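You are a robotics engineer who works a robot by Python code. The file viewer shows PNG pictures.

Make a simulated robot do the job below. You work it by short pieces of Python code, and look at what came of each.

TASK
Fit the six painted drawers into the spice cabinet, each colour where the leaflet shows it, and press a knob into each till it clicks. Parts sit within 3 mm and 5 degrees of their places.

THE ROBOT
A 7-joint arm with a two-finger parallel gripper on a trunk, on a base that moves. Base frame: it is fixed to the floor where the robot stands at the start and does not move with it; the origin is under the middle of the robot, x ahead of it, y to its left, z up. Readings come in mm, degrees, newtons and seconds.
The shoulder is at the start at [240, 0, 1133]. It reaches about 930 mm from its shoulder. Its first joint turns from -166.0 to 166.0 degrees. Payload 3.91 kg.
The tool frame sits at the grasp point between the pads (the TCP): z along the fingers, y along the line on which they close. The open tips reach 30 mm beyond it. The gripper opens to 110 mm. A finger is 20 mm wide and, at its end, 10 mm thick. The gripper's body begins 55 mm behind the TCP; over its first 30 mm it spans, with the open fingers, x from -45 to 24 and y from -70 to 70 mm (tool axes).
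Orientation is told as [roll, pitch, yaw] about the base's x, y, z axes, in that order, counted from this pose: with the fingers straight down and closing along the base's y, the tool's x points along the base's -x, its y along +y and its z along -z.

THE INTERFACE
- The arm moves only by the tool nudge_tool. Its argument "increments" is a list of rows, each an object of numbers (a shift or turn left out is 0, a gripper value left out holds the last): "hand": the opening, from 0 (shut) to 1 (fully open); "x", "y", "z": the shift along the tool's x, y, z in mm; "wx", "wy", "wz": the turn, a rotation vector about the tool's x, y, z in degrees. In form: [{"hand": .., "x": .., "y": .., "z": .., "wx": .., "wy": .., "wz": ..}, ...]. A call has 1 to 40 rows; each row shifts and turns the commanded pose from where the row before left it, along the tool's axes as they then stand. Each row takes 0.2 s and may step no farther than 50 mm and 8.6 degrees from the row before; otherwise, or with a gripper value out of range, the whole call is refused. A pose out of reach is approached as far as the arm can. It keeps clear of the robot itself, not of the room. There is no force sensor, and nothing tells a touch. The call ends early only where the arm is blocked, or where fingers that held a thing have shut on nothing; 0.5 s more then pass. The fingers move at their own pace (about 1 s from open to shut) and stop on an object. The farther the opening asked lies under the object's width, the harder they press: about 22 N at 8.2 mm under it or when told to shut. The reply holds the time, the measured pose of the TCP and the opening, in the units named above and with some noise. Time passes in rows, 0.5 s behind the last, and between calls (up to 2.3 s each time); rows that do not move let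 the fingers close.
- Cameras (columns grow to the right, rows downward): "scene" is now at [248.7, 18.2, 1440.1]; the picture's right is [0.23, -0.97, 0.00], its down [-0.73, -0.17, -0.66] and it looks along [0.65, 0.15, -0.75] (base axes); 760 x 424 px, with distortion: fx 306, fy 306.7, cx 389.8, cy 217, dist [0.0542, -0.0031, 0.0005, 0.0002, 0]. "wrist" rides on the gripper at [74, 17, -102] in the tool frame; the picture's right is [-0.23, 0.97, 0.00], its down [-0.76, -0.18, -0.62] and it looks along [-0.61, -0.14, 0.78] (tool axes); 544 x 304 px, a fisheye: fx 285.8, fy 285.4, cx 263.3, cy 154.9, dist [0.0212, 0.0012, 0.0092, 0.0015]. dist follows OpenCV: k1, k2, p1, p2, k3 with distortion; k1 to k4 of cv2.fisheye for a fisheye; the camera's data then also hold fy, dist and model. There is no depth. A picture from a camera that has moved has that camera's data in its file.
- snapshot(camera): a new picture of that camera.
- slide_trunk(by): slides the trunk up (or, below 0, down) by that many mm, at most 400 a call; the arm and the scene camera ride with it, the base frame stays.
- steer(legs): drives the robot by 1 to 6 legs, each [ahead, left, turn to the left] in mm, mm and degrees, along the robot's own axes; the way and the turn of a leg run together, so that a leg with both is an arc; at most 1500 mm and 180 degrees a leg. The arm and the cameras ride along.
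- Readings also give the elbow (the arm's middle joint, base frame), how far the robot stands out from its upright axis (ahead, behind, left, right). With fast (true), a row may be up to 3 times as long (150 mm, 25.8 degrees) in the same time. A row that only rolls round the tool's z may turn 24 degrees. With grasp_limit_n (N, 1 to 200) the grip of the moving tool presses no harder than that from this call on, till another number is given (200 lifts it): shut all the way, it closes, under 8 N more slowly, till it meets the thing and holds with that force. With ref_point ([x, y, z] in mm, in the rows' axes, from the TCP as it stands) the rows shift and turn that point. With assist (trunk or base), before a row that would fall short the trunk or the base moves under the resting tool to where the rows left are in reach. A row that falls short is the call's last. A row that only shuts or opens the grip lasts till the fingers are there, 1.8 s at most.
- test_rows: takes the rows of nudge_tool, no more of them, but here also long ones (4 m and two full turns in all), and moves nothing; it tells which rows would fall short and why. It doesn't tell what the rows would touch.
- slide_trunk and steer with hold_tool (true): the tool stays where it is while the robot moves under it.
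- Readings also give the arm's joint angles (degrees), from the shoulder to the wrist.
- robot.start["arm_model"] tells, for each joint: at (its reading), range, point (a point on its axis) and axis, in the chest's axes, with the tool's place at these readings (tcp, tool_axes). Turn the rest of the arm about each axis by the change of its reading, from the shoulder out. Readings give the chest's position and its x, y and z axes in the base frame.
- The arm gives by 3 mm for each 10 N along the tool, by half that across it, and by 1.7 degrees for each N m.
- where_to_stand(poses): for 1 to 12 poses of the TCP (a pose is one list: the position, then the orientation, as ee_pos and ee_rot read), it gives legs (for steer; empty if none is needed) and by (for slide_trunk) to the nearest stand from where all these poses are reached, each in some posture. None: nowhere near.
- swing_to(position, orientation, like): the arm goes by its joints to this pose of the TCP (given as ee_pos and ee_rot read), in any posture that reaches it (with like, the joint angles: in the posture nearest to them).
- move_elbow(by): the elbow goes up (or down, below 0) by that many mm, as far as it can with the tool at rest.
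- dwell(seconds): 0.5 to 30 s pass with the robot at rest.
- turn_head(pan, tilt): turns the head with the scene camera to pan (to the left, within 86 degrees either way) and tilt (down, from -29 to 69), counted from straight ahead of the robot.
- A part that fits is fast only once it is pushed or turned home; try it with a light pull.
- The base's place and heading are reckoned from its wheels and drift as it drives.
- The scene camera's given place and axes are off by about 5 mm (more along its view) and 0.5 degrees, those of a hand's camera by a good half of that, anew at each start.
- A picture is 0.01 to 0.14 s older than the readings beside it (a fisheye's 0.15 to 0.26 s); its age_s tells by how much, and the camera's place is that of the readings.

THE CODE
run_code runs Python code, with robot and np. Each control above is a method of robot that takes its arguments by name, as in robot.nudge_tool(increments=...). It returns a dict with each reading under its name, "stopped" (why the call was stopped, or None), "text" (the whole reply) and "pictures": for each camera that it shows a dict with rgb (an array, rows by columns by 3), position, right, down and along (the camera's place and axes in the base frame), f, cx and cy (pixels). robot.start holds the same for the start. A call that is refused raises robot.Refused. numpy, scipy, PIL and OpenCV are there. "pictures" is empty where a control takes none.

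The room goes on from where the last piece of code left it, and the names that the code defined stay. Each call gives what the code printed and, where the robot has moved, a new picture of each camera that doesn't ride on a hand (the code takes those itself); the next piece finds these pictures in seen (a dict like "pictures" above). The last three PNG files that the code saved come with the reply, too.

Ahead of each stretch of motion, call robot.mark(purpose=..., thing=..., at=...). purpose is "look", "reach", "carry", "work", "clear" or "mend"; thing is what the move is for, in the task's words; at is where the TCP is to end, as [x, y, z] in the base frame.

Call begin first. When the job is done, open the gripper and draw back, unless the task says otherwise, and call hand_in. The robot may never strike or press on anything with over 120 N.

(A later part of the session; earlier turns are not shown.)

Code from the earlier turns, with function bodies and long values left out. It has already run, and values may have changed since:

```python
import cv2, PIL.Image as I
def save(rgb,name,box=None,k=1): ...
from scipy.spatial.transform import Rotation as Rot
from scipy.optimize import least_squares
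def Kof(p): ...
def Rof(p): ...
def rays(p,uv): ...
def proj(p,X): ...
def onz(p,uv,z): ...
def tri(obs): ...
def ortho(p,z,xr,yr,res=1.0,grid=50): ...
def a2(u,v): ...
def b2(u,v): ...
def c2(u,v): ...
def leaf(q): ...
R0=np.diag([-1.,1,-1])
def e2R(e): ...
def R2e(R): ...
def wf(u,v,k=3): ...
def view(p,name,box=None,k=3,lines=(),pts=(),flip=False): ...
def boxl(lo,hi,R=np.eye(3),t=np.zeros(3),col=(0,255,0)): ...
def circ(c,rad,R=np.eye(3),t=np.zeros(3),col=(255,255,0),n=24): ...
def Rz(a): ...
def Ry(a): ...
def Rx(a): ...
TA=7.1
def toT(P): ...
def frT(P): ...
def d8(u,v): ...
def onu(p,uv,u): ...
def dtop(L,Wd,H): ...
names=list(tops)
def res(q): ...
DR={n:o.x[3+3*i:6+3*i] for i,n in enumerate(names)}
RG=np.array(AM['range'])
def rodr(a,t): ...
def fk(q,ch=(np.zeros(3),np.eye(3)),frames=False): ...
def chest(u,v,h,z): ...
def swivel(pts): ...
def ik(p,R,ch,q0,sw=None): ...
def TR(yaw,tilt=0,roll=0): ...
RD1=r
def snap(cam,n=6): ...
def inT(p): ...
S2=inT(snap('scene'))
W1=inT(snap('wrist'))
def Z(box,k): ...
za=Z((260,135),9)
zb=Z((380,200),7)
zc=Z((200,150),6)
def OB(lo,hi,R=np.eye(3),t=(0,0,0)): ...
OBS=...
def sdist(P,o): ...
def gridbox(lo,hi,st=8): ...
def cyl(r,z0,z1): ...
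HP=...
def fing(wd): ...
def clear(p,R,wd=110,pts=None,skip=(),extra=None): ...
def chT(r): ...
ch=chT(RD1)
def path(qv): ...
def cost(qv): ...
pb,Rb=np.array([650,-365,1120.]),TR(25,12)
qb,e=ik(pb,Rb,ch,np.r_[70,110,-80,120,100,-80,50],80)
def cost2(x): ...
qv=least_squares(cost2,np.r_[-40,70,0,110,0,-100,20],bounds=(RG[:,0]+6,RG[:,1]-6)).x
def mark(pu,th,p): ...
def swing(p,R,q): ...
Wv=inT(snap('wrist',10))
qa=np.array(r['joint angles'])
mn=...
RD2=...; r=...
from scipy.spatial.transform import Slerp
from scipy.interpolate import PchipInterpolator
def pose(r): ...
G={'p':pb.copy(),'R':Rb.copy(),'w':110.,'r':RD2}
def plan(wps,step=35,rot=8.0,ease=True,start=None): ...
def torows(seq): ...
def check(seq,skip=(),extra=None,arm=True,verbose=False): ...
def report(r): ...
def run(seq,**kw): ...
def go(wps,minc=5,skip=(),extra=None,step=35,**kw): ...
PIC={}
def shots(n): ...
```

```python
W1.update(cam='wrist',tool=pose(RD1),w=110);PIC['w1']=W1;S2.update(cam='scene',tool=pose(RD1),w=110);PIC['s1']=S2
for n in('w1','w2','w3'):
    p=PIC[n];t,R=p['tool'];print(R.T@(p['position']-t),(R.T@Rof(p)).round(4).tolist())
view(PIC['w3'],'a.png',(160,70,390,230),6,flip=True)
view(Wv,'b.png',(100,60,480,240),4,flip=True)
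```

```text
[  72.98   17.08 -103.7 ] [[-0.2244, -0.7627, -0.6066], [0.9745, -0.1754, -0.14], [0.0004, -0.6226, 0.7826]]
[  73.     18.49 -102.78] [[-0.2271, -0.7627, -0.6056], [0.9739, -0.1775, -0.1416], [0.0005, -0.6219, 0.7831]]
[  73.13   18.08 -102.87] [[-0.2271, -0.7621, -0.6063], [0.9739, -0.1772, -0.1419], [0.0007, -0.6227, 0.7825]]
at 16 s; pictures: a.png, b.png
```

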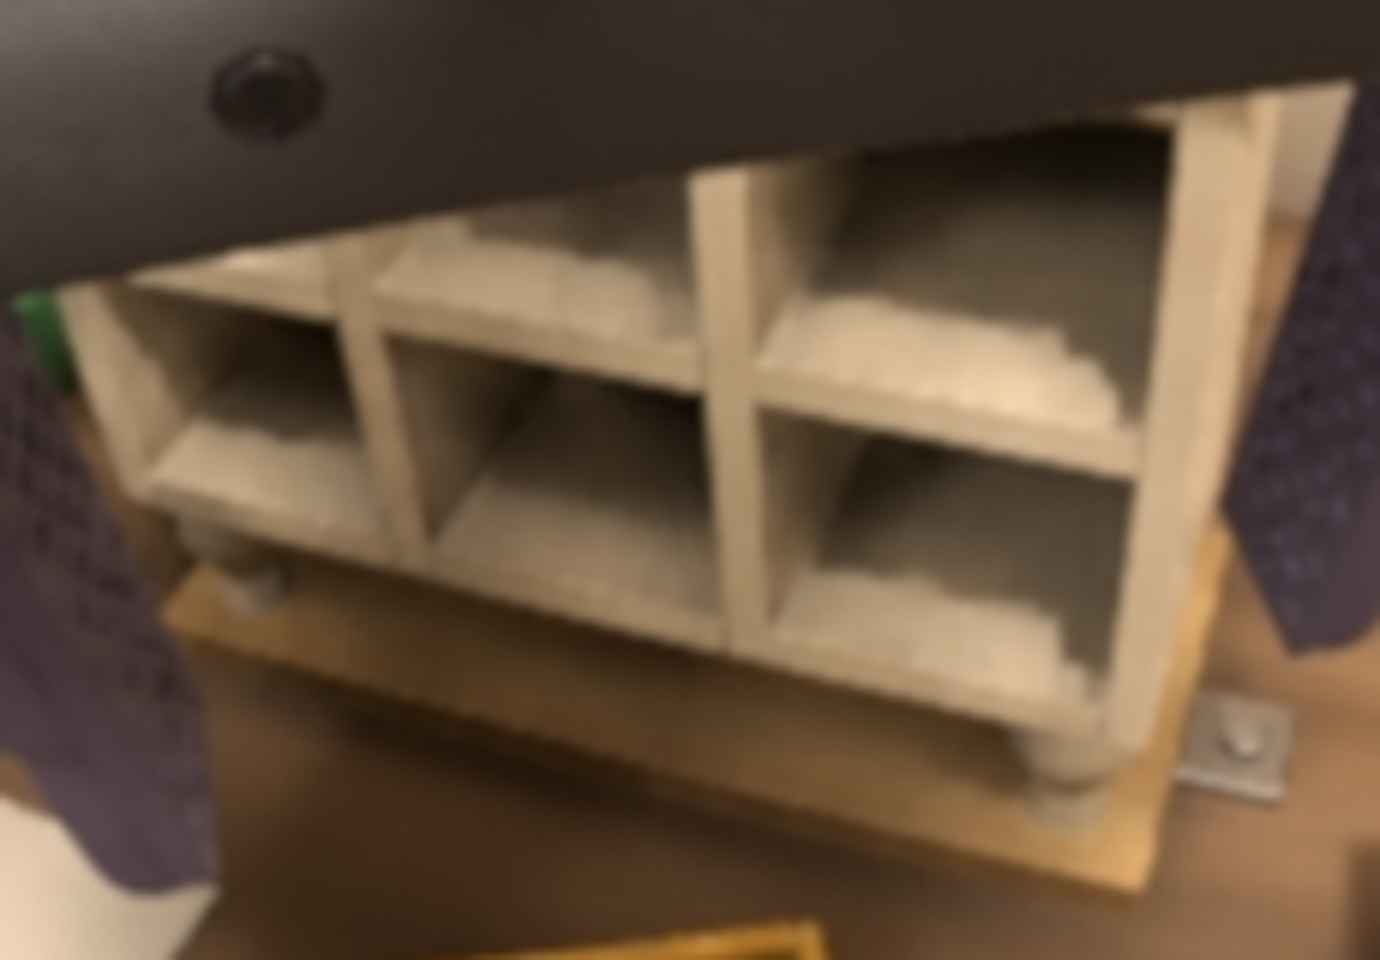

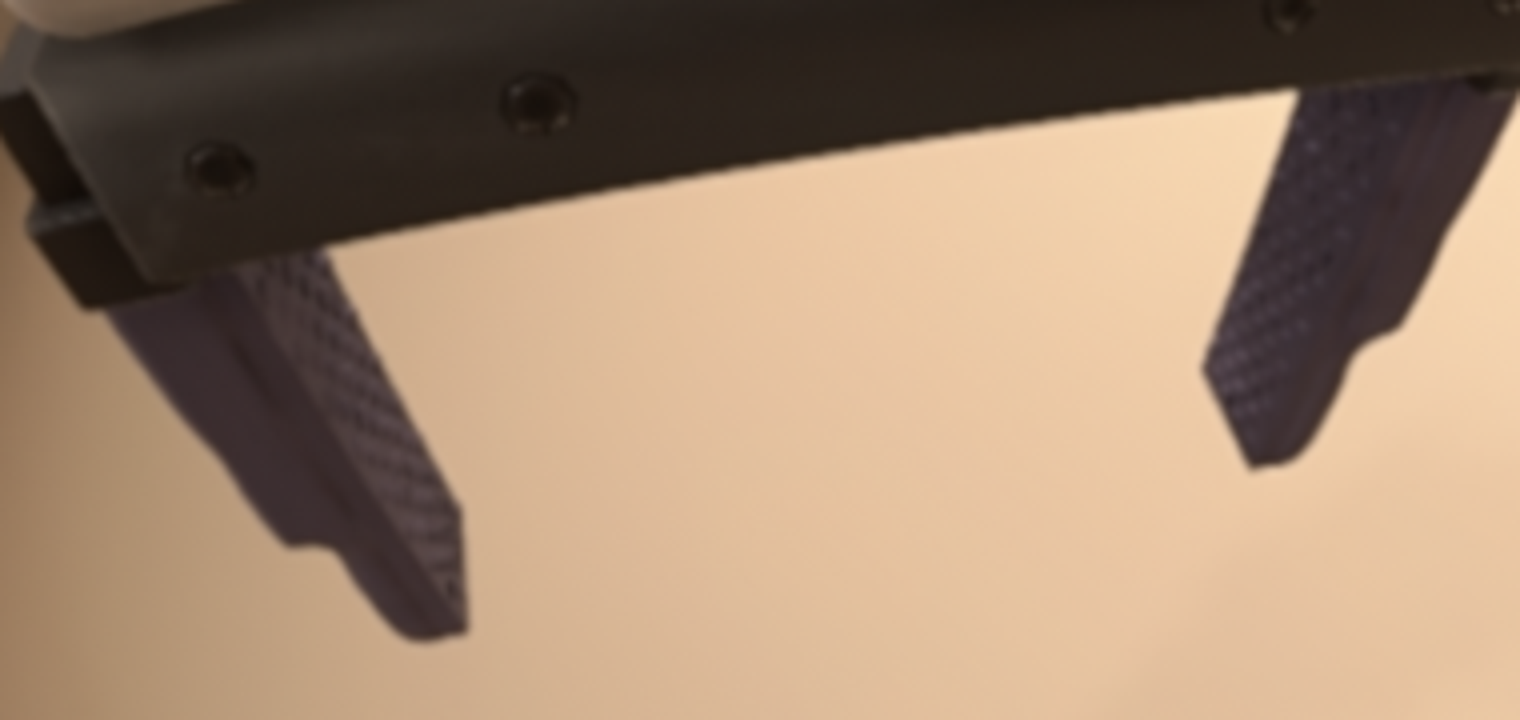

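```python
def ZF(box,k): return lambda u,v:(box[2]-(u+.5)/k-.5,box[3]-(v+.5)/k-.5)
f3=ZF((0,0,544,304),3);f2=ZF((0,0,544,304),2);f6=ZF((160,70,390,230),6);f4=ZF((100,60,480,240),4)
Wv.update(cam='wrist',w=110);
M=dict(zt=[840.],cab=[790,-253,0.],cz=[42.],sw=[58.],sh=[50.],tw=[7.],ts=[7.],top=[-6.,92,111,171],base=[-6.,92,107,8],dd=[85.,55,46],dw=[10.,4],hole=[23.],leaf=[535,-194,0,305,60.5,3],cw=[0.]*6,cs=[0.]*6,tip=[10.,30])
for n in DR: M[n]=[*toT([*DR[n][:2],0])[:2],DR[n][2]-TA]
M={k:np.array(v,float) for k,v in M.items()}
CT0=np.array([73.1,18.1,-102.9]);CR0=PIC['w3']['tool'][1].T@Rof(PIC['w3'])
def setpose(p,t,R): p=dict(p);p['position']=t;p['right'],p['down'],p['along']=R.T;return p
def rv(v): return Rot.from_rotvec(np.radians(v)).as_matrix()
def cam(n,M):
    p=PIC[n];c=M['c'+n[0]]+M.get('e'+n,0);R=Rof(p);return setpose(p,p['position']+R@c[:3],R@rv(c[3:]))
def camtool(M,p=None): c=M['cw'];return setpose(p or PIC['w3'],CT0+CR0@c[:3],CR0@rv(c[3:]))
def cabP(M,P): return np.array(P,float)@Rz(M['cab'][2]).T+[M['cab'][0],M['cab'][1],M['zt'][0]]
def slot(M,c,r,a,b): return cabP(M,[0,c*(M['sw'][0]+M['tw'][0])+a*M['sw'][0]/2,M['cz'][0]+r*(M['sh'][0]+M['ts'][0])+b*M['sh'][0]])
def plate(M,k,i,j): t=M[k];return cabP(M,[t[i],j*t[2],t[3]])
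def dpose(M,n):
    m=M[n]
    return (np.array([m[0],m[1],M['zt'][0]]),Rz(m[2])) if len(m)==3 else (m[:3],Rot.from_euler('xyz',m[3:],degrees=True).as_matrix())
def dP(M,n,P): t,R=dpose(M,n);return np.array(P,float)@R.T+t
def dc(M,n,i,top=1): P=dtop(*M['dd'])[i];P[2]*=top;return dP(M,n,P)
def lf(M,i): l=M['leaf'];return leaf([l[0],l[1],M['zt'][0]+l[5],l[2],423,l[3],l[4]])[i]
OBSV=[]
def ob(n,uv,f,*a): OBSV.append((n,np.array(uv),f,a))
for i,x in enumerate([(540,1000),(622,1168),(945,1042),(862,882)]): ob('s1',za(*x),dc,'yellow',i)
ob('s1',za(648,1282),dc,'yellow',1,0)
for n,z,L in[('pink',zb,[(136,297),(313,288),(280,98),(118,104)]),('grey',zb,[(773,153),(608,148),(630,348),(808,353)]),('white',zb,[(1337,731),(1238,548),(944,570),(1024,753)]),('blue',zc,[(914,985),(893,818),(635,857),(629,1020)])]:
    for i,x in enumerate(L): ob('s1',z(*x),dc,n,i)
ob('s1',zb(606,436),dc,'grey',2,0);ob('s1',zb(975,829),dc,'white',3,0);ob('s1',zb(1264,808),dc,'white',0,0);ob('s1',zc(655,1082),dc,'blue',3,0);ob('s1',zc(918,1043),dc,'blue',0,0)
for x,a in[((1041,388),('top',0,-1)),((1072,141),('top',1,-1)),((216,117),('top',1,1)),((108,360),('top',0,1)),((1052,843),('base',0,-1)),((290,818),('base',0,1)),((1074,595),('base',1,-1))]: ob('s1',za(*x),plate,*a)
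for x,a in[((992,599),(-1,0,-1,1)),((733,592),(0,0,-1,1)),((474,586),(1,0,-1,1)),((979,422),(-1,1,-1,1)),((705,415),(0,1,-1,1)),((431,408),(1,1,-1,1))]: ob('s1',za(*x),slot,*a)
ob('s1',za(104,316),lf,3);ob('s1',zc(503,1032),lf,0);ob('s1',(12,159.5),lf,2);ob('s1',(66.5,314),lf,1);ob('w1',f2(692,526),lf,0);ob('w1',f2(3,266),lf,2)
for i,x in enumerate([(851,447),(812,402),(728,452),(768,503)]): ob('w1',f2(*x),dc,'blue',i)
ob('w1',f2(756,519),dc,'blue',3,0)
for w_,n,L in[('w2','yellow',[(580,776),(600,896),(808,832),(774,734)]),('w2','pink',[(1004,808),(1144,806),(1121,645),(1000,645)]),('w2','grey',[(1450,698),(1346,694),(1370,858),(1482,857)]),('w3','yellow',[(588,716),(583,889),(904,853),(870,683)]),('w3','pink',[(1203,840),(1388,848),(1357,617),(1199,603)])]:
    for i,x in enumerate(L): ob(w_,f3(*x),dc,n,i)
ob('w3',f3(1161,893),dc,'pink',0,0);ob('w2',f3(998,853),dc,'pink',0,0)
for x,a in[((895,444),('top',0,-1)),((926,306),('top',1,-1)),((891,701),('base',0,-1)),((916,560),('base',1,-1))]: ob('w2',f3(*x),plate,*a)
ob('w3',f6(1143,890),plate,'base',0,-1);ob('w3',f6(160,620),plate,'base',0,1)
for x,a in[((1135,478),(-1,0,-1,1)),((757,402),(-1,0,1,1)),((703,392),(0,0,-1,1)),((385,330),(0,0,1,1)),((336,322),(1,0,-1,1)),((1178,128),(-1,1,-1,1)),((1140,435),(-1,1,-1,0)),((755,367),(-1,1,1,0)),((1108,715),(-1,0,-1,0)),((768,632),(-1,0,1,0)),((430,548),(0,0,1,0)),((147,483),(1,0,1,0)),((375,298),(0,1,1,0))]: ob('w3',f6(*x),slot,*a)
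for x,a in[((858,572),(-1,0,-1,1)),((857,467),(-1,1,-1,1)),((690,450),(0,1,-1,1)),((709,556),(0,0,-1,1))]: ob('w2',f3(*x),slot,*a)
TIPS=[(f4(462,512),-1,55),(f4(468,634),1,55),(f4(1200,369),-1,-55),(f4(1251,472),1,-55),(f6(1222,500),-1,-50),(f6(1291,661),1,-50)]
PRI={'cw':(np.zeros(6),np.array([2.5,2.5,4,.3,.3,.3])),'cs':(np.zeros(6),np.array([4,4,7,.5,.5,.5])),'tip':(np.array([10,30]),np.array([1,.4]))}
def resid_pts(M):
    C={};out=[]
    for n,uv,f,a in OBSV:
        if n not in C: C[n]=cam(n,M)
        out.append((proj(C[n],f(M,*a))[0]-uv)/(.3 if n[0]=='s' else .5))
    ct=camtool(M)
    for uv,sx,y in TIPS: out.append((proj(ct,[sx*M['tip'][0],y,M['tip'][1]])[0]-uv)/.5)
    return np.concatenate(out)
def solve(M,keys,fun,loss='soft_l1',pri=None,quiet=False):
    pri={**PRI,**(pri or {})}
    for k in keys:
        if k[0]=='e' and k not in M: M[k]=np.zeros(6)
    ix=np.cumsum([0]+[len(M[k]) for k in keys])
    def un(x): return {**M,**{k:x[ix[i]:ix[i+1]] for i,k in enumerate(keys)}}
    def f(x):
        N=un(x);r_=fun(N); r_=np.sign(r_)*np.sqrt(2*np.log1p(r_**2/2)) if loss=='c' else np.sign(r_)*np.sqrt(2*(np.sqrt(1+r_**2)-1))
        return np.concatenate([r_]+[(N[k]-pri[k][0])/pri[k][1] if k in pri else N[k]/np.array([.5,.5,.5,.12,.12,.12]) if k[0]=='e' else (N[k]-M[k])/50 for k in keys])
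    o=least_squares(f,np.concatenate([M[k] for k in keys]),method='lm');sd=np.sqrt(np.diag(np.linalg.pinv(o.jac.T@o.jac)))
    N=un(o.x)
    if not quiet:
        print('rms',np.sqrt(np.mean(fun(N)**2)).round(2),len(o.fun))
        for i,k in enumerate(keys): print(' ',k,N[k],'+-',sd[ix[i]:ix[i+1]])
    return N
M=solve(M,['zt','cab','cz','sw','sh','tw','ts','top','base','dd','leaf','cw','cs','tip','ew1','ew2','ew3']+names,resid_pts)
```

```text
rms 1.47 275
  zt [839.28] +- [1.58]
  cab [ 785.51 -241.11    1.09] +- [1.34 0.86 0.19]
  cz [50.45] +- [1.67]
  sw [57.95] +- [0.46]
  sh [50.56] +- [0.5]
  tw [8.56] +- [0.36]
  ts [7.28] +- [0.48]
  top [ -1.85  95.59 110.65 173.06] +- [1.37 1.81 0.58 1.99]
  base [ -0.9   96.65 107.54   6.51] +- [0.86 1.52 0.63 2.04]
  dd [85.12 56.26 46.7 ] +- [0.42 0.32 0.66]
  leaf [ 535.95 -188.39    0.18  298.89   60.08    5.57] +- [1.05 0.92 0.17 0.97 0.22 1.69]
  cw [-1.35 -2.24 -3.53 -0.06 -0.06  0.17] +- [0.45 0.54 0.49 0.17 0.14 0.1 ]
  cs [ 0.15  2.35  1.45  0.23 -0.26 -0.16] +- [1.39 2.13 1.66 0.18 0.12 0.11]
  tip [ 9.55 29.99] +- [0.14 0.4 ]
  ew1 [-0.13  0.03 -0.26  0.01 -0.06  0.05] +- [0.48 0.47 0.47 0.1  0.1  0.1 ]
  ew2 [-0.08 -0.09 -0.22  0.01  0.02  0.  ] +- [0.44 0.45 0.44 0.09 0.09 0.09]
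  ew3 [ 0.05  0.08  0.5  -0.05  0.    0.02] +- [0.44 0.44 0.44 0.1  0.1  0.09]
  yellow [ 669.48 -245.39  -60.19] +- [0.8  0.73 0.26]
  blue [ 569.69 -317.09  102.22] +- [0.8  0.75 0.35]
  pink [ 718.85 -437.44    7.25] +- [1.02 0.78 0.28]
  grey [ 788.8  -594.34 -180.8 ] +- [1.43 1.33 0.38]
  white [ 615.53 -734.42   98.73] +- [1.37 1.86 0.33]
at 16 s; pictures: none, as the robot has not moved
```

```python
for n,uv,f,a in OBSV:
    e=proj(cam(n,M),f(M,*a))[0]-uv
    if np.abs(e).max()>.8: print(n,f.__name__,a,e)
def cabL(M,col=(0,255,0)):
    L=[]
    for c in(-1,0,1):
        for r_ in(0,1):
            P=[slot(M,c,r_,*k) for k in((-1,0),(1,0),(1,1),(-1,1))];L+=[(P[i],P[i-1],col) for i in range(4)]
    for k in('top','base'):
        P=[plate(M,k,*j) for j in((0,-1),(0,1),(1,1),(1,-1))];L+=[(P[i],P[i-1],col) for i in range(4)]
    return L
def drL(M,n,col=(0,255,255)): t,R=dpose(M,n);d=M['dd'];return boxl((0,-d[1]/2,0),(d[0],d[1]/2,d[2]),R,t,col)
L=cabL(M)+sum((drL(M,n) for n in names),[])
view(cam('w3',M),'a.png',(60,0,400,230),4,L,flip=True);view(cam('s1',M),'b.png',(260,135,440,340),6,L);view(cam('w2',M),'c.png',(140,0,420,220),5,L,flip=True);
```

```text
s1 dc ('grey', 3) [0.88 0.97]
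s1 dc ('blue', 0) [-1.55 -1.11]
s1 lf (3,) [-0.15  1.19]
w1 dc ('blue', 0) [-0.18 -2.88]
w1 dc ('blue', 1) [0.15 1.38]
w1 dc ('blue', 2) [-1.72  3.76]
w1 dc ('blue', 3) [-1.64 -0.72]
w1 dc ('blue', 3, 0) [ 1.47 -1.72]
w2 dc ('yellow', 0) [-0.41 -0.84]
w2 dc ('yellow', 2) [ 0.09 -3.66]
w2 dc ('yellow', 3) [1.02 1.11]
w2 dc ('pink', 0) [-1.4  -0.56]
w2 dc ('grey', 0) [1.28 0.03]
w3 dc ('pink', 0) [0.06 1.8 ]
w3 dc ('pink', 2) [ 1.07 -0.36]
w3 dc ('pink', 3) [-0.19  0.97]
w3 slot (-1, 1, -1, 0) [-0.14 -0.88]
w2 slot (-1, 0, -1, 1) [-1.11  0.31]
w2 slot (0, 1, -1, 1) [ 0.81 -0.3 ]
w2 slot (0, 0, -1, 1) [-0.21  0.92]
at 16 s; pictures: a.png, b.png, c.png
```

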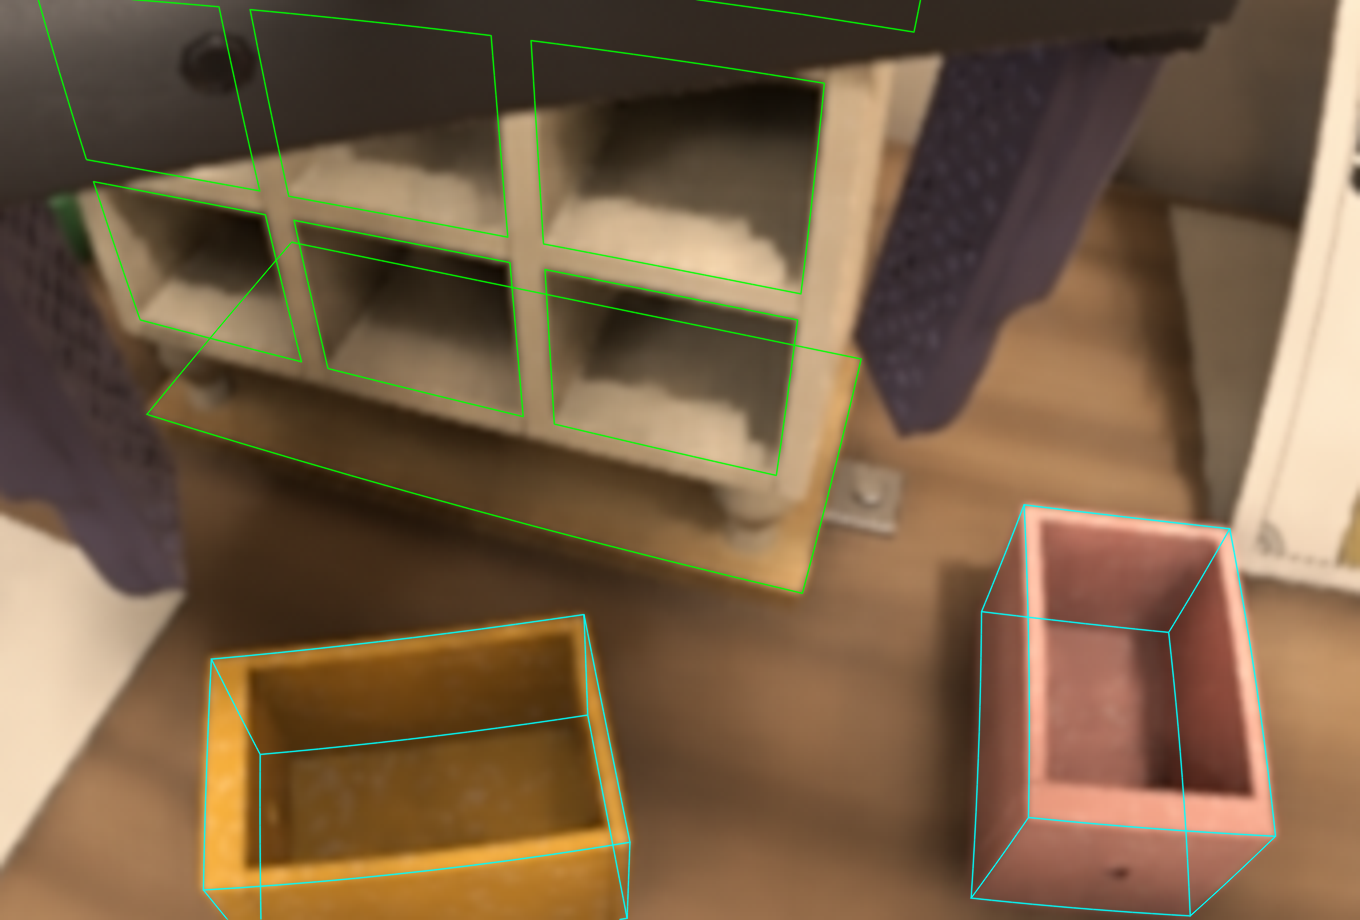

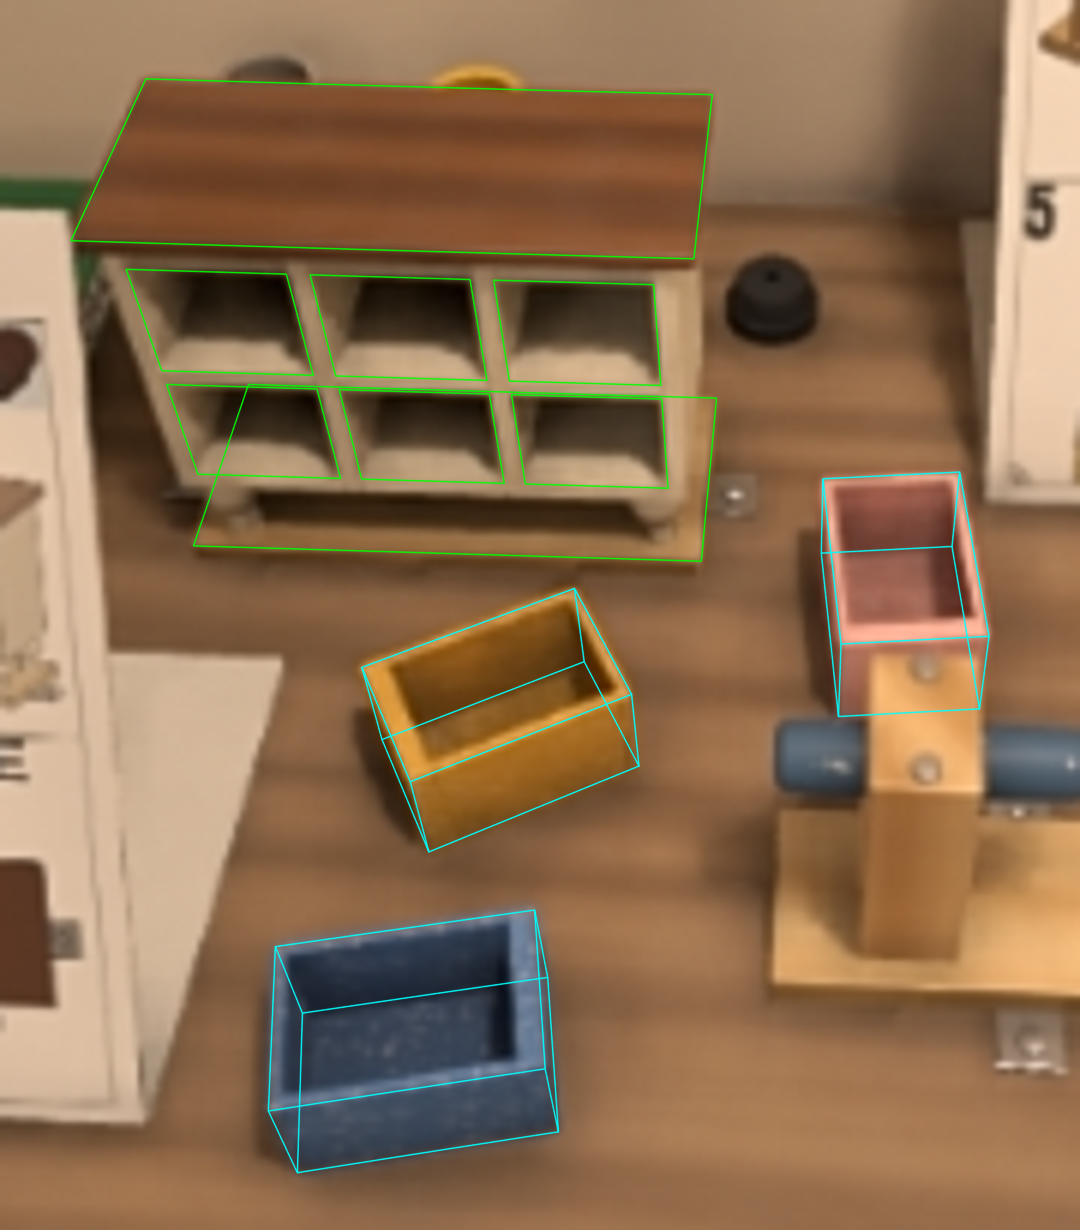

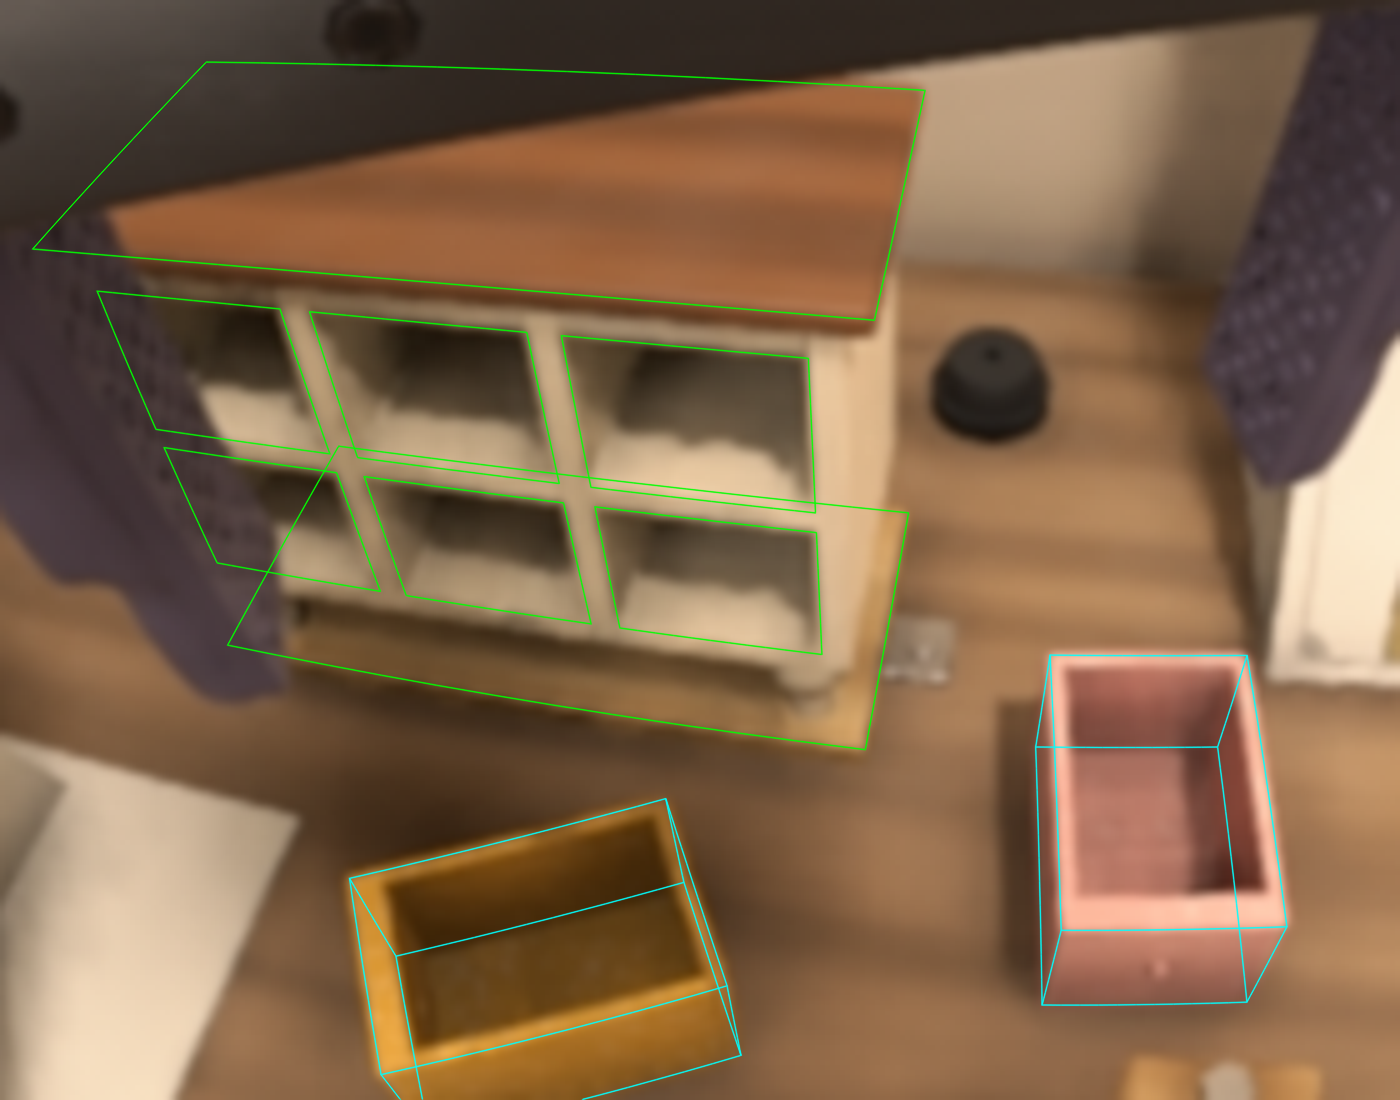

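```python
from scipy.ndimage import map_coordinates
print(Wv['rgb'][198:214,200,1],Wv['rgb'][194:210,260,1]); print(S2['rgb'][86:100,500,1],S2['rgb'][312:328,200,1])
def cab_edges(M):
    E=[]
    for c in(-1,0,1):
        for r_ in(0,1):
            P=[slot(M,c,r_,*k) for k in((-1,0),(1,0),(1,1),(-1,1))];E+=[(P[i],P[(i+1)%4]) for i in range(4)]
    for k in('top','base'):
        P=[plate(M,k,*j) for j in((0,-1),(0,1),(1,1),(1,-1))];E+=[(P[i],P[(i+1)%4]) for i in range(4)]
    hw=1.5*M['sw'][0]+M['tw'][0]+M['cx'][0];zb_=M['cz'][0]-M['cx'][1];t=M['top']
    E+=[cabP(M,[[0,-70,zb_],[0,70,zb_]]),cabP(M,[[0,hw,zb_],[0,hw,zb_+110]]),cabP(M,[[t[0],-t[2],t[3]-M['cx'][2]],[t[0],t[2],t[3]-M['cx'][2]]])]
    return np.array(E)
def dr_edges(M,n):
    L,Wd,H=M['dd'];T=dtop(L,Wd,H);B=T*[1,1,0];f,w_=M['dw'];In=np.array([[f,Wd/2-w_,H],[f,-Wd/2+w_,H],[L-w_,-Wd/2+w_,H],[L-w_,Wd/2-w_,H]])
    E=[(A[i],A[(i+1)%4]) for A in(T,B,In) for i in range(4)]+[(T[i],B[i]) for i in range(4)]
    return dP(M,n,np.array(E))
def edges(M,o): return cab_edges(M) if o=='cab' else np.array([(lf(M,0),lf(M,3)),(lf(M,3),lf(M,2))]) if o=='leaf' else dr_edges(M,o)
def solids(M,o):
    if o=='leaf': return []
    if o=='cab':
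        R,t=Rz(M['cab'][2]),cabP(M,[0,0,0]);hw=1.5*M['sw'][0]+M['tw'][0]+M['cx'][0];tp=M['top']
        return [OB((.3,-hw+.3,M['cz'][0]-M['cx'][1]+.3),(91,hw-.3,tp[3]-3),R,t),OB((tp[0]+.3,-tp[2]+.3,tp[3]-4),(tp[1]-.3,tp[2]-.3,tp[3]-.3),R,t)]
    t,R=dpose(M,o);d=M['dd'];return [OB((.1,-d[1]/2+.1,.1),(d[0]-.1,d[1]/2-.1,d[2]-.1),R,t)]
def hit(c,P,o):
    a=(c-o[3])@o[2];d=(P-c)@o[2];d=np.where(np.abs(d)<1e-9,1e-9,d);t1=(o[0]-a)/d;t2=(o[1]-a)/d
    lo=np.minimum(t1,t2).max(1);hi=np.maximum(t1,t2).min(1);return (lo<hi)&(lo<1)&(hi>0)
def handsol(p):
    t,R=p['tool'];w_=p['w']/2;m=3.5 if p['cam']=='wrist' else 7
    S=[OB((-24-m,-66-m,-98),(22+m,66+m,-53+m),R,t),OB((-11-m,w_-m,-55),(11+m,w_+15+m,30+m),R,t),OB((-11-m,-w_-15-m,-55),(11+m,-w_+m,30+m),R,t)]
    if p['cam']=='scene':
        S+=[OB((-55,-55,-265),(55,55,-90),R,t),OB((30,-12,-140),(108,58,-85),R,t)]
        if 'r' in p:
            pts=fk(np.array(p['r']['joint angles']),chT(p['r']))[2]
            for a,b in((pts[3],pts[5]),(pts[1],pts[3])):
                z=(b-a)/np.linalg.norm(b-a);x=np.cross(z,[0,0,1]);x/=np.linalg.norm(x);S.append(OB((-65,-65,-50),(65,65,380),np.c_[x,np.cross(z,x),z],a))
    return S
GAM={'wrist':2.2,'scene':2.2}
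def measure(M,n,objs,rng=2.5,others=(),thr=5,skipE={}):
    p=cam(n,M);g=GAM[p['cam']];img=(p['rgb']/255.)**g;H,Wd=img.shape[:2]
    occ=sum((solids(M,o) for o in list(objs)+list(others)),[])+handsol(p)+[OBS[k] for k in('leaf','post','rod')];out=[]
    for o in objs:
        E=edges(M,o);rec=[]
        for i,(a,b) in enumerate(E):
            if i in skipE.get(o,()): continue
            ln=np.linalg.norm(np.diff(proj(p,[a,b]),axis=0))
            if ln<9 or ln>900: continue
            ts=np.linspace(3.5/ln,1-3.5/ln,max(2,min(14,int(ln/5))));P=a+ts[:,None]*(b-a)
            uv=proj(p,P);tg=proj(p,P+(b-a)*.005)-uv;tg/=np.linalg.norm(tg,axis=1)[:,None];nr=tg[:,::-1]*[1,-1]
            ok=~np.any([hit(p['position'],P,x) for x in occ],0)&(uv>5).all(1)&(uv<[Wd-6,H-6]).all(1)&((P-p['position'])@p['along']>10)
            ss=np.arange(-rng-.75,rng+.76,.25)
            for j in np.where(ok)[0]:
                Q=uv[j]+ss[:,None,None]*nr[j]+np.linspace(-2,2,5)[None,:,None]*tg[j]
                pr=cv2.remap(img.astype('f'),Q[...,0].astype('f'),Q[...,1].astype('f'),cv2.INTER_CUBIC).mean(1).clip(1e-4)
                gr=np.linalg.norm(pr[6:]-pr[:-6],axis=1);sc=ss[3:-3]
                pk=[k for k in range(1,len(gr)-1) if gr[k]>=gr[k-1] and gr[k]>gr[k+1]]
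                if not pk: continue
                k=max(pk,key=lambda k:gr[k]*np.exp(-(sc[k]/rng)**2));st=np.linalg.norm(pr[k+6]**(1/g)-pr[k]**(1/g))*255
                if st<thr: continue
                d=sc[k]+.25*.5*(gr[k-1]-gr[k+1])/(gr[k-1]-2*gr[k]+gr[k+1])
                rec.append([i,ts[j],*(uv[j]+d*nr[j]),*nr[j],1/np.hypot(.3 if p['cam']=='wrist' else .25,5/st)])
        if rec: out.append((n,o,np.array(rec)))
    return out
def resid_edges(M,D,raw=False):
    C={};EE={};out=[]
    for n,o,rec in D:
        if n not in C: C[n]=cam(n,M)
        if o not in EE: EE[o]=edges(M,o)
        E=EE[o][rec[:,0].astype(int)];P=E[:,0]+rec[:,1:2]*(E[:,1]-E[:,0])
        out.append(((proj(C[n],P)-rec[:,2:4])*rec[:,4:6]).sum(1)*(1 if raw else rec[:,6]))
    return out if raw else np.concatenate(out)
def resid_tips(M): ct=camtool(M);return np.concatenate([(proj(ct,[sx*M['tip'][0],y,M['tip'][1]])[0]-uv)/.35 for uv,sx,y in TIPS])
M['cx']=np.array([7.,6,5])
def updobs(M):
    l=M['leaf'];OBS['leaf']=OB((0,0,-3),(l[3],423,0),Rz(l[2])@Ry(-l[4]),lf(M,0));t=M['top'];OBS['cab']=OB((t[0],-t[2],0),(t[1],t[2],t[3]),Rz(M['cab'][2]),cabP(M,[0,0,0]))
updobs(M)
VIS={'s1':['cab']+names,'w1':['blue','grey','white'],'w2':['cab','yellow','pink','grey'],'w3':['cab','yellow','pink']}
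KEYS=['zt','cab','cz','sw','sh','tw','ts','top','base','cx','dd','dw','cw','cs','tip','ew1','ew2','ew3']+names
for it,rg in enumerate((2.5,1.75)):
    D=sum((measure(M,n,o,rg if n[0]=='w' else rg*.6) for n,o in VIS.items()),[])
    M=solve(M,KEYS,lambda N:np.r_[resid_edges(N,D),resid_tips(N)],'c',quiet=it==0)
```

```text
[210 211 210 210 210 211 211 211 210 211 212 211 195 153  91  42] [202 203 203 203 203 204 204 195 160 100  48  33  34  35  36  35]
[162 160 158 156 155 153 153 190 228 229 214 134  87  84] [179 179 178 172 166 176 175 102  70  78  85  92  99 105 106 108]
rms 0.8 1452
  zt [839.72] +- [0.89]
  cab [ 782.4  -242.92    1.38] +- [0.76 0.52 0.12]
  cz [52.06] +- [0.54]
  sw [58.08] +- [0.17]
  sh [50.84] +- [0.16]
  tw [7.55] +- [0.1]
  ts [6.83] +- [0.11]
  top [ -3.4   93.72 110.72 175.45] +- [0.69 0.84 0.31 0.82]
  base [ -2.18  94.46 106.12   9.86] +- [0.56 1.22 0.31 0.94]
  cx [7.88 6.79 6.27] +- [0.31 0.16 0.19]
  dd [85.   56.42 47.82] +- [0.18 0.13 0.25]
  dw [8.7  3.98] +- [0.07 0.04]
  cw [-0.95 -1.73 -3.57  0.12 -0.17  0.03] +- [0.3  0.35 0.41 0.09 0.1  0.07]
  cs [ 1.55  1.74  3.12  0.16 -0.34 -0.38] +- [1.18 1.12 0.98 0.09 0.1  0.08]
  tip [ 9.53 29.96] +- [0.1  0.39]
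  ew1 [ 0.19  0.12  0.03 -0.06 -0.07  0.02] +- [0.47 0.45 0.47 0.08 0.08 0.08]
  ew2 [-0.08 -0.2   0.17  0.06  0.03  0.03] +- [0.39 0.39 0.36 0.08 0.08 0.06]
  ew3 [ 0.01  0.08 -0.29  0.01  0.04 -0.07] +- [0.39 0.38 0.37 0.08 0.08 0.07]
  yellow [ 667.9  -246.71  -60.17] +- [0.51 0.41 0.13]
  blue [ 569.45 -319.03  102.8 ] +- [0.46 0.44 0.17]
  pink [ 717.51 -437.91    7.51] +- [0.63 0.53 0.13]
  grey [ 787.96 -594.42 -180.62] +- [0.86 0.83 0.19]
  white [ 616.22 -733.87   98.69] +- [0.96 1.03 0.21]
at 16 s; pictures: none, as the robot has not moved
```

```python
def grasp_pose(n,g,ov,tilt,flip):
    # g: pad-tip centre behind the front face, ov: how far the tip centre is under the rim, tilt>0: wrist leans to the front side
    t,R=dpose(M,n);Rt=R@Ry(-tilt)@(Rz(180) if flip else np.eye(3))@R0
    return t+R@[g,0,M['dd'][2]-ov]-Rt[:,2]*30,Rt
pg,Rg=grasp_pose('yellow',11,22,0,True);print(pg)
mark('reach','yellow drawer',pg)
go([((682,-285,985),TR(85,3),84),(pg+[0,0,38],Rg,76)]);shots('4')
view(cam('w4',M),'a.png',k=2.5,lines=drL(M,'yellow'),flip=True)
t,R=PIC['s4']['tool']
def handL(t,R): return boxl((-24,-64,-98),(24,64,-55),R,t)+boxl((58,-5,-132),(100,50,-92),R,t)+sum((circ((0,0,z),38,R,t) for z in(-120,-150)),[])
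view(cam('s4',M),'b.png',(240,110,400,290),7,handL(t,R));
```

```text
[ 673.37 -256.25  895.54]
12 rows; clearance [((25.5, 11), ('fore', 'leaf')), ((25.5, 11), ('wj', 'leaf')), ((25.9, 11), ('bump', 'leaf')), ((30.4, 11), ('wr', 'leaf')), ((39.2, 9), ('body', 'cab'))] q [ 37.  97. -93. 119.  94. -84. -38.]
stopped None | p [ 673.21 -255.27  932.7 ] err [-0.16  0.98 -0.84] rot err [ 0.09  0.05 -0.13] w 76.0 q [37.3, 94.6, -91.8, 119.0, 93.2, -86.2, -38.0] elbow [ 586. -607. 1156.] chest z 1132.8
at 19 s; pictures: scene, a.png, b.png
```

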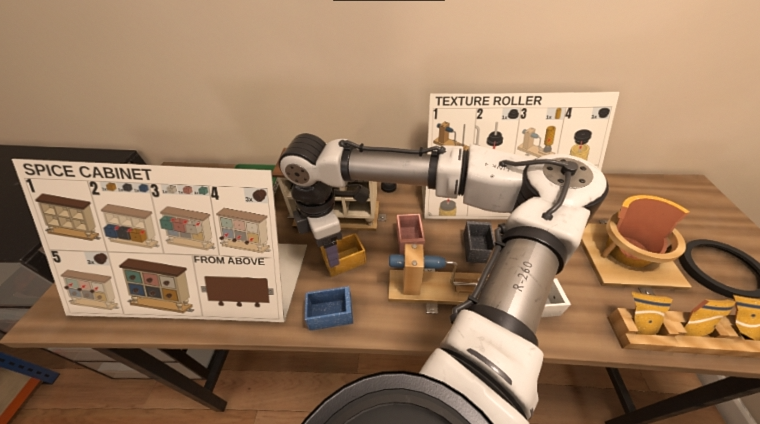

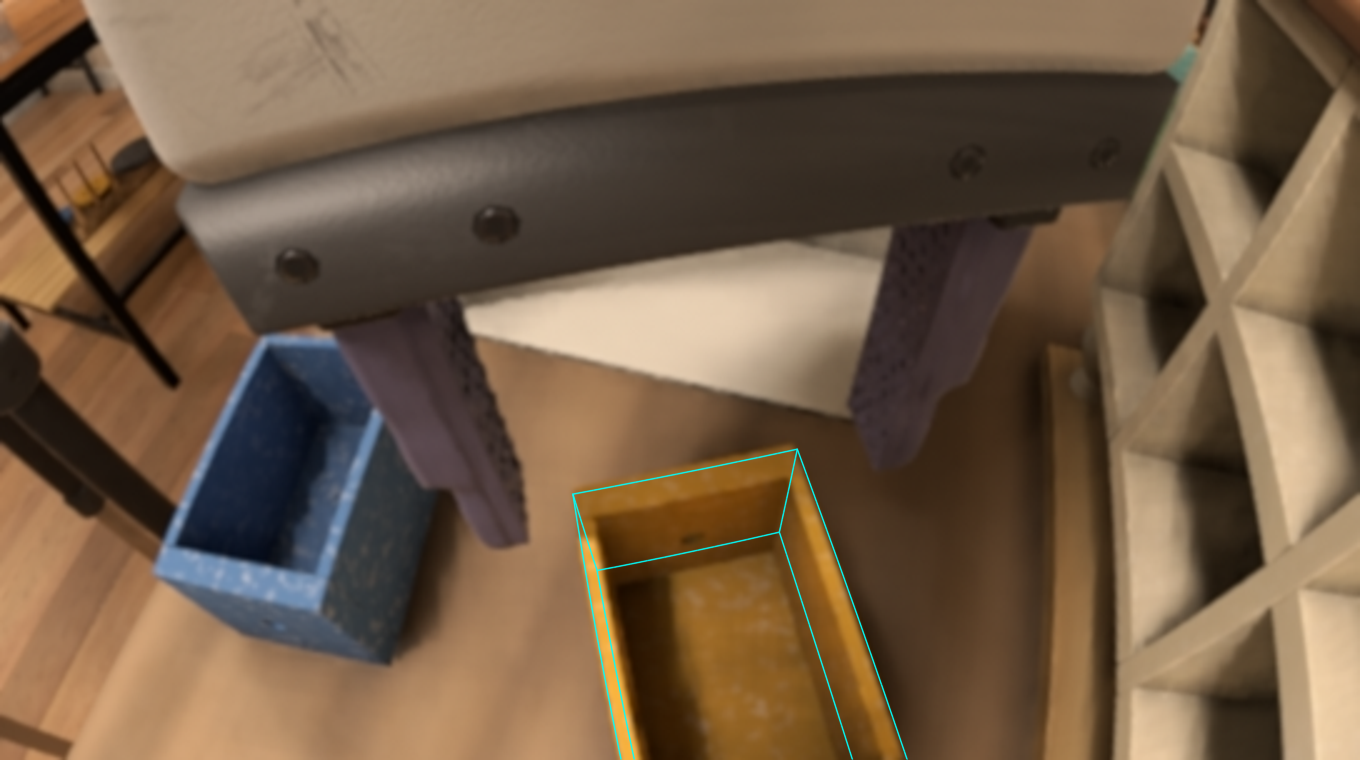

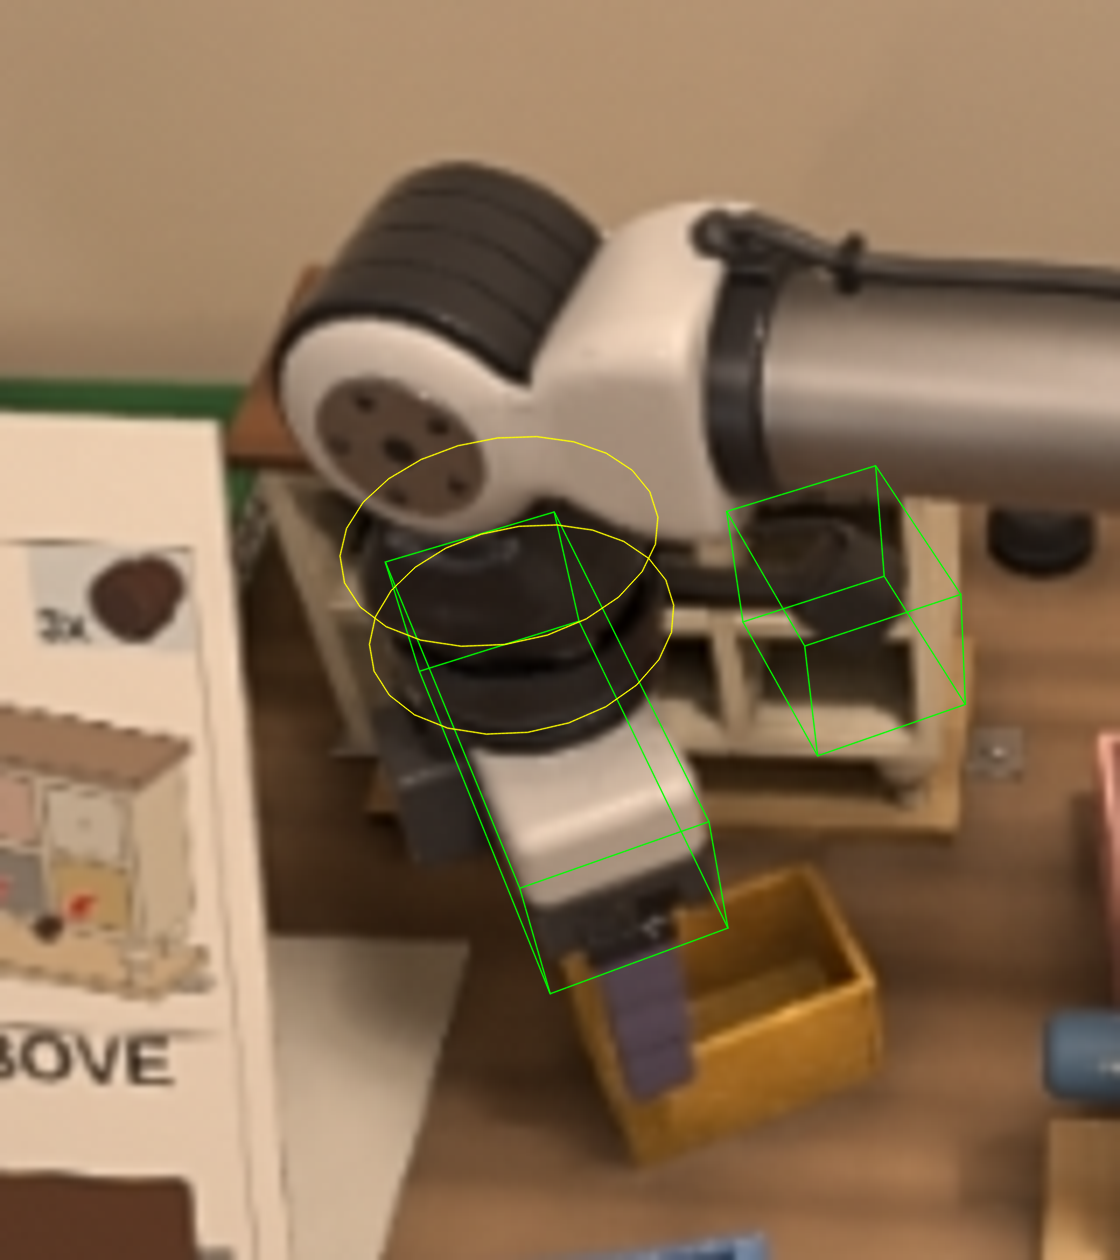

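```python
HP['cam']=gridbox((62,-2,-130),(100,42,-92))
VIS['w4']=['cab','yellow','blue'];KEYS+=['ew4']
def refit(M,vis,keys,rgs=(3,2,1.5),fixed=(),pri=None,others=(),tips=True,quiet=False):
    for it,rg in enumerate(rgs):
        D=sum((measure(M,n,o,rg if n[0]=='w' else max(1,rg*.5),others) for n,o in vis.items()),[])
        M=solve(M,keys,lambda N:np.r_[resid_edges(N,D+list(fixed)),resid_tips(N) if tips else []],'c',pri,quiet=quiet or it<len(rgs)-1)
    return M,D
M,D0=refit(M,VIS,KEYS)
GAM={'wrist':1.,'scene':1.};M1,_=refit(M,VIS,KEYS,(1.5,));GAM={'wrist':2.2,'scene':2.2}
view(cam('w4',M),'a.png',k=3,lines=drL(M,'yellow')+drL(M,'blue')+cabL(M),flip=True)
p=PIC['w4'];t,R=p['tool'];print(R.T@(p['position']-t),Rot.from_matrix(R.T@Rof(p)@CR0.T).as_rotvec(degrees=True))
```

```text
rms 0.78 1787
  zt [838.88] +- [0.73]
  cab [ 781.96 -242.28    1.41] +- [0.48 0.42 0.11]
  cz [52.23] +- [0.33]
  sw [57.9] +- [0.13]
  sh [50.71] +- [0.12]
  tw [7.89] +- [0.07]
  ts [7.17] +- [0.06]
  top [ -3.59  93.57 110.83 175.9 ] +- [0.67 0.83 0.25 0.68]
  base [ -2.15  94.45 106.26   9.93] +- [0.21 1.02 0.23 0.43]
  cx [8.03 6.95 6.22] +- [0.28 0.11 0.19]
  dd [85.01 56.35 48.23] +- [0.15 0.11 0.19]
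  dw [8.74 3.88] +- [0.05 0.03]
  cw [-0.82 -1.77 -4.01  0.12 -0.19 -0.  ] +- [0.27 0.33 0.44 0.07 0.09 0.08]
  cs [ 1.2   2.05  2.45  0.13 -0.35 -0.41] +- [1.04 0.97 0.96 0.08 0.09 0.08]
  tip [ 9.6  29.96] +- [0.11 0.39]
  ew1 [ 0.34 -0.19 -0.06  0.02 -0.02  0.03] +- [0.45 0.44 0.47 0.08 0.06 0.07]
  ew2 [ 0.22 -0.56  0.39  0.09  0.07  0.05] +- [0.36 0.37 0.34 0.07 0.07 0.06]
  ew3 [ 0.53 -0.39  0.09  0.03  0.07 -0.06] +- [0.33 0.33 0.3  0.07 0.07 0.06]
  yellow [ 667.19 -246.2   -60.15] +- [0.37 0.32 0.12]
  blue [ 568.66 -318.48  102.84] +- [0.38 0.35 0.13]
  pink [ 716.89 -437.48    7.52] +- [0.52 0.43 0.13]
  grey [ 787.49 -594.05 -180.56] +- [0.78 0.69 0.19]
  white [ 615.68 -733.81   98.69] +- [0.94 0.87 0.21]
  ew4 [-0.29 -0.21 -1.59  0.09 -0.01 -0.05] +- [0.37 0.36 0.33 0.07 0.07 0.07]
rms 0.84 1816
  zt [840.09] +- [0.72]
  cab [ 781.5  -242.32    1.48] +- [0.47 0.42 0.11]
  cz [51.07] +- [0.32]
  sw [57.33] +- [0.12]
  sh [50.38] +- [0.12]
  tw [8.34] +- [0.07]
  ts [7.45] +- [0.06]
  top [ -2.51  94.65 110.5  173.66] +- [0.43 0.6  0.25 0.51]
  base [ -2.15  95.02 106.46   8.58] +- [0.21 0.99 0.23 0.42]
  cx [8.27 7.44 5.66] +- [0.27 0.11 0.17]
  dd [85.15 56.6  47.5 ] +- [0.15 0.11 0.19]
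  dw [9.14 4.32] +- [0.05 0.03]
  cw [-0.84 -1.79 -4.    0.12 -0.18 -0.01] +- [0.27 0.32 0.44 0.07 0.09 0.08]
  cs [ 0.57  1.35  3.72  0.07 -0.31 -0.44] +- [1.03 0.96 0.97 0.07 0.09 0.08]
  tip [ 9.61 29.96] +- [0.11 0.39]
  ew1 [ 0.28  0.1  -0.29  0.01 -0.05  0.03] +- [0.45 0.44 0.47 0.07 0.06 0.07]
  ew2 [ 0.17 -0.86  0.5   0.06  0.08  0.04] +- [0.36 0.37 0.34 0.07 0.07 0.06]
  ew3 [ 0.65 -0.28  0.19  0.08  0.06 -0.09] +- [0.33 0.33 0.31 0.07 0.07 0.06]
  yellow [ 666.99 -246.33  -60.14] +- [0.37 0.32 0.12]
  blue [ 568.85 -318.62  102.8 ] +- [0.38 0.35 0.13]
  pink [ 716.57 -437.29    7.58] +- [0.52 0.43 0.13]
  grey [ 787.23 -593.54 -180.69] +- [0.78 0.69 0.19]
  white [ 615.86 -733.13   98.65] +- [0.94 0.87 0.2 ]
  ew4 [-0.2  -0.29 -1.53  0.08  0.04 -0.02] +- [0.37 0.36 0.33 0.07 0.07 0.07]
[  72.8    17.63 -103.73] [-0.06 -0.03 -0.08]
at 19 s; pictures: a.png
```

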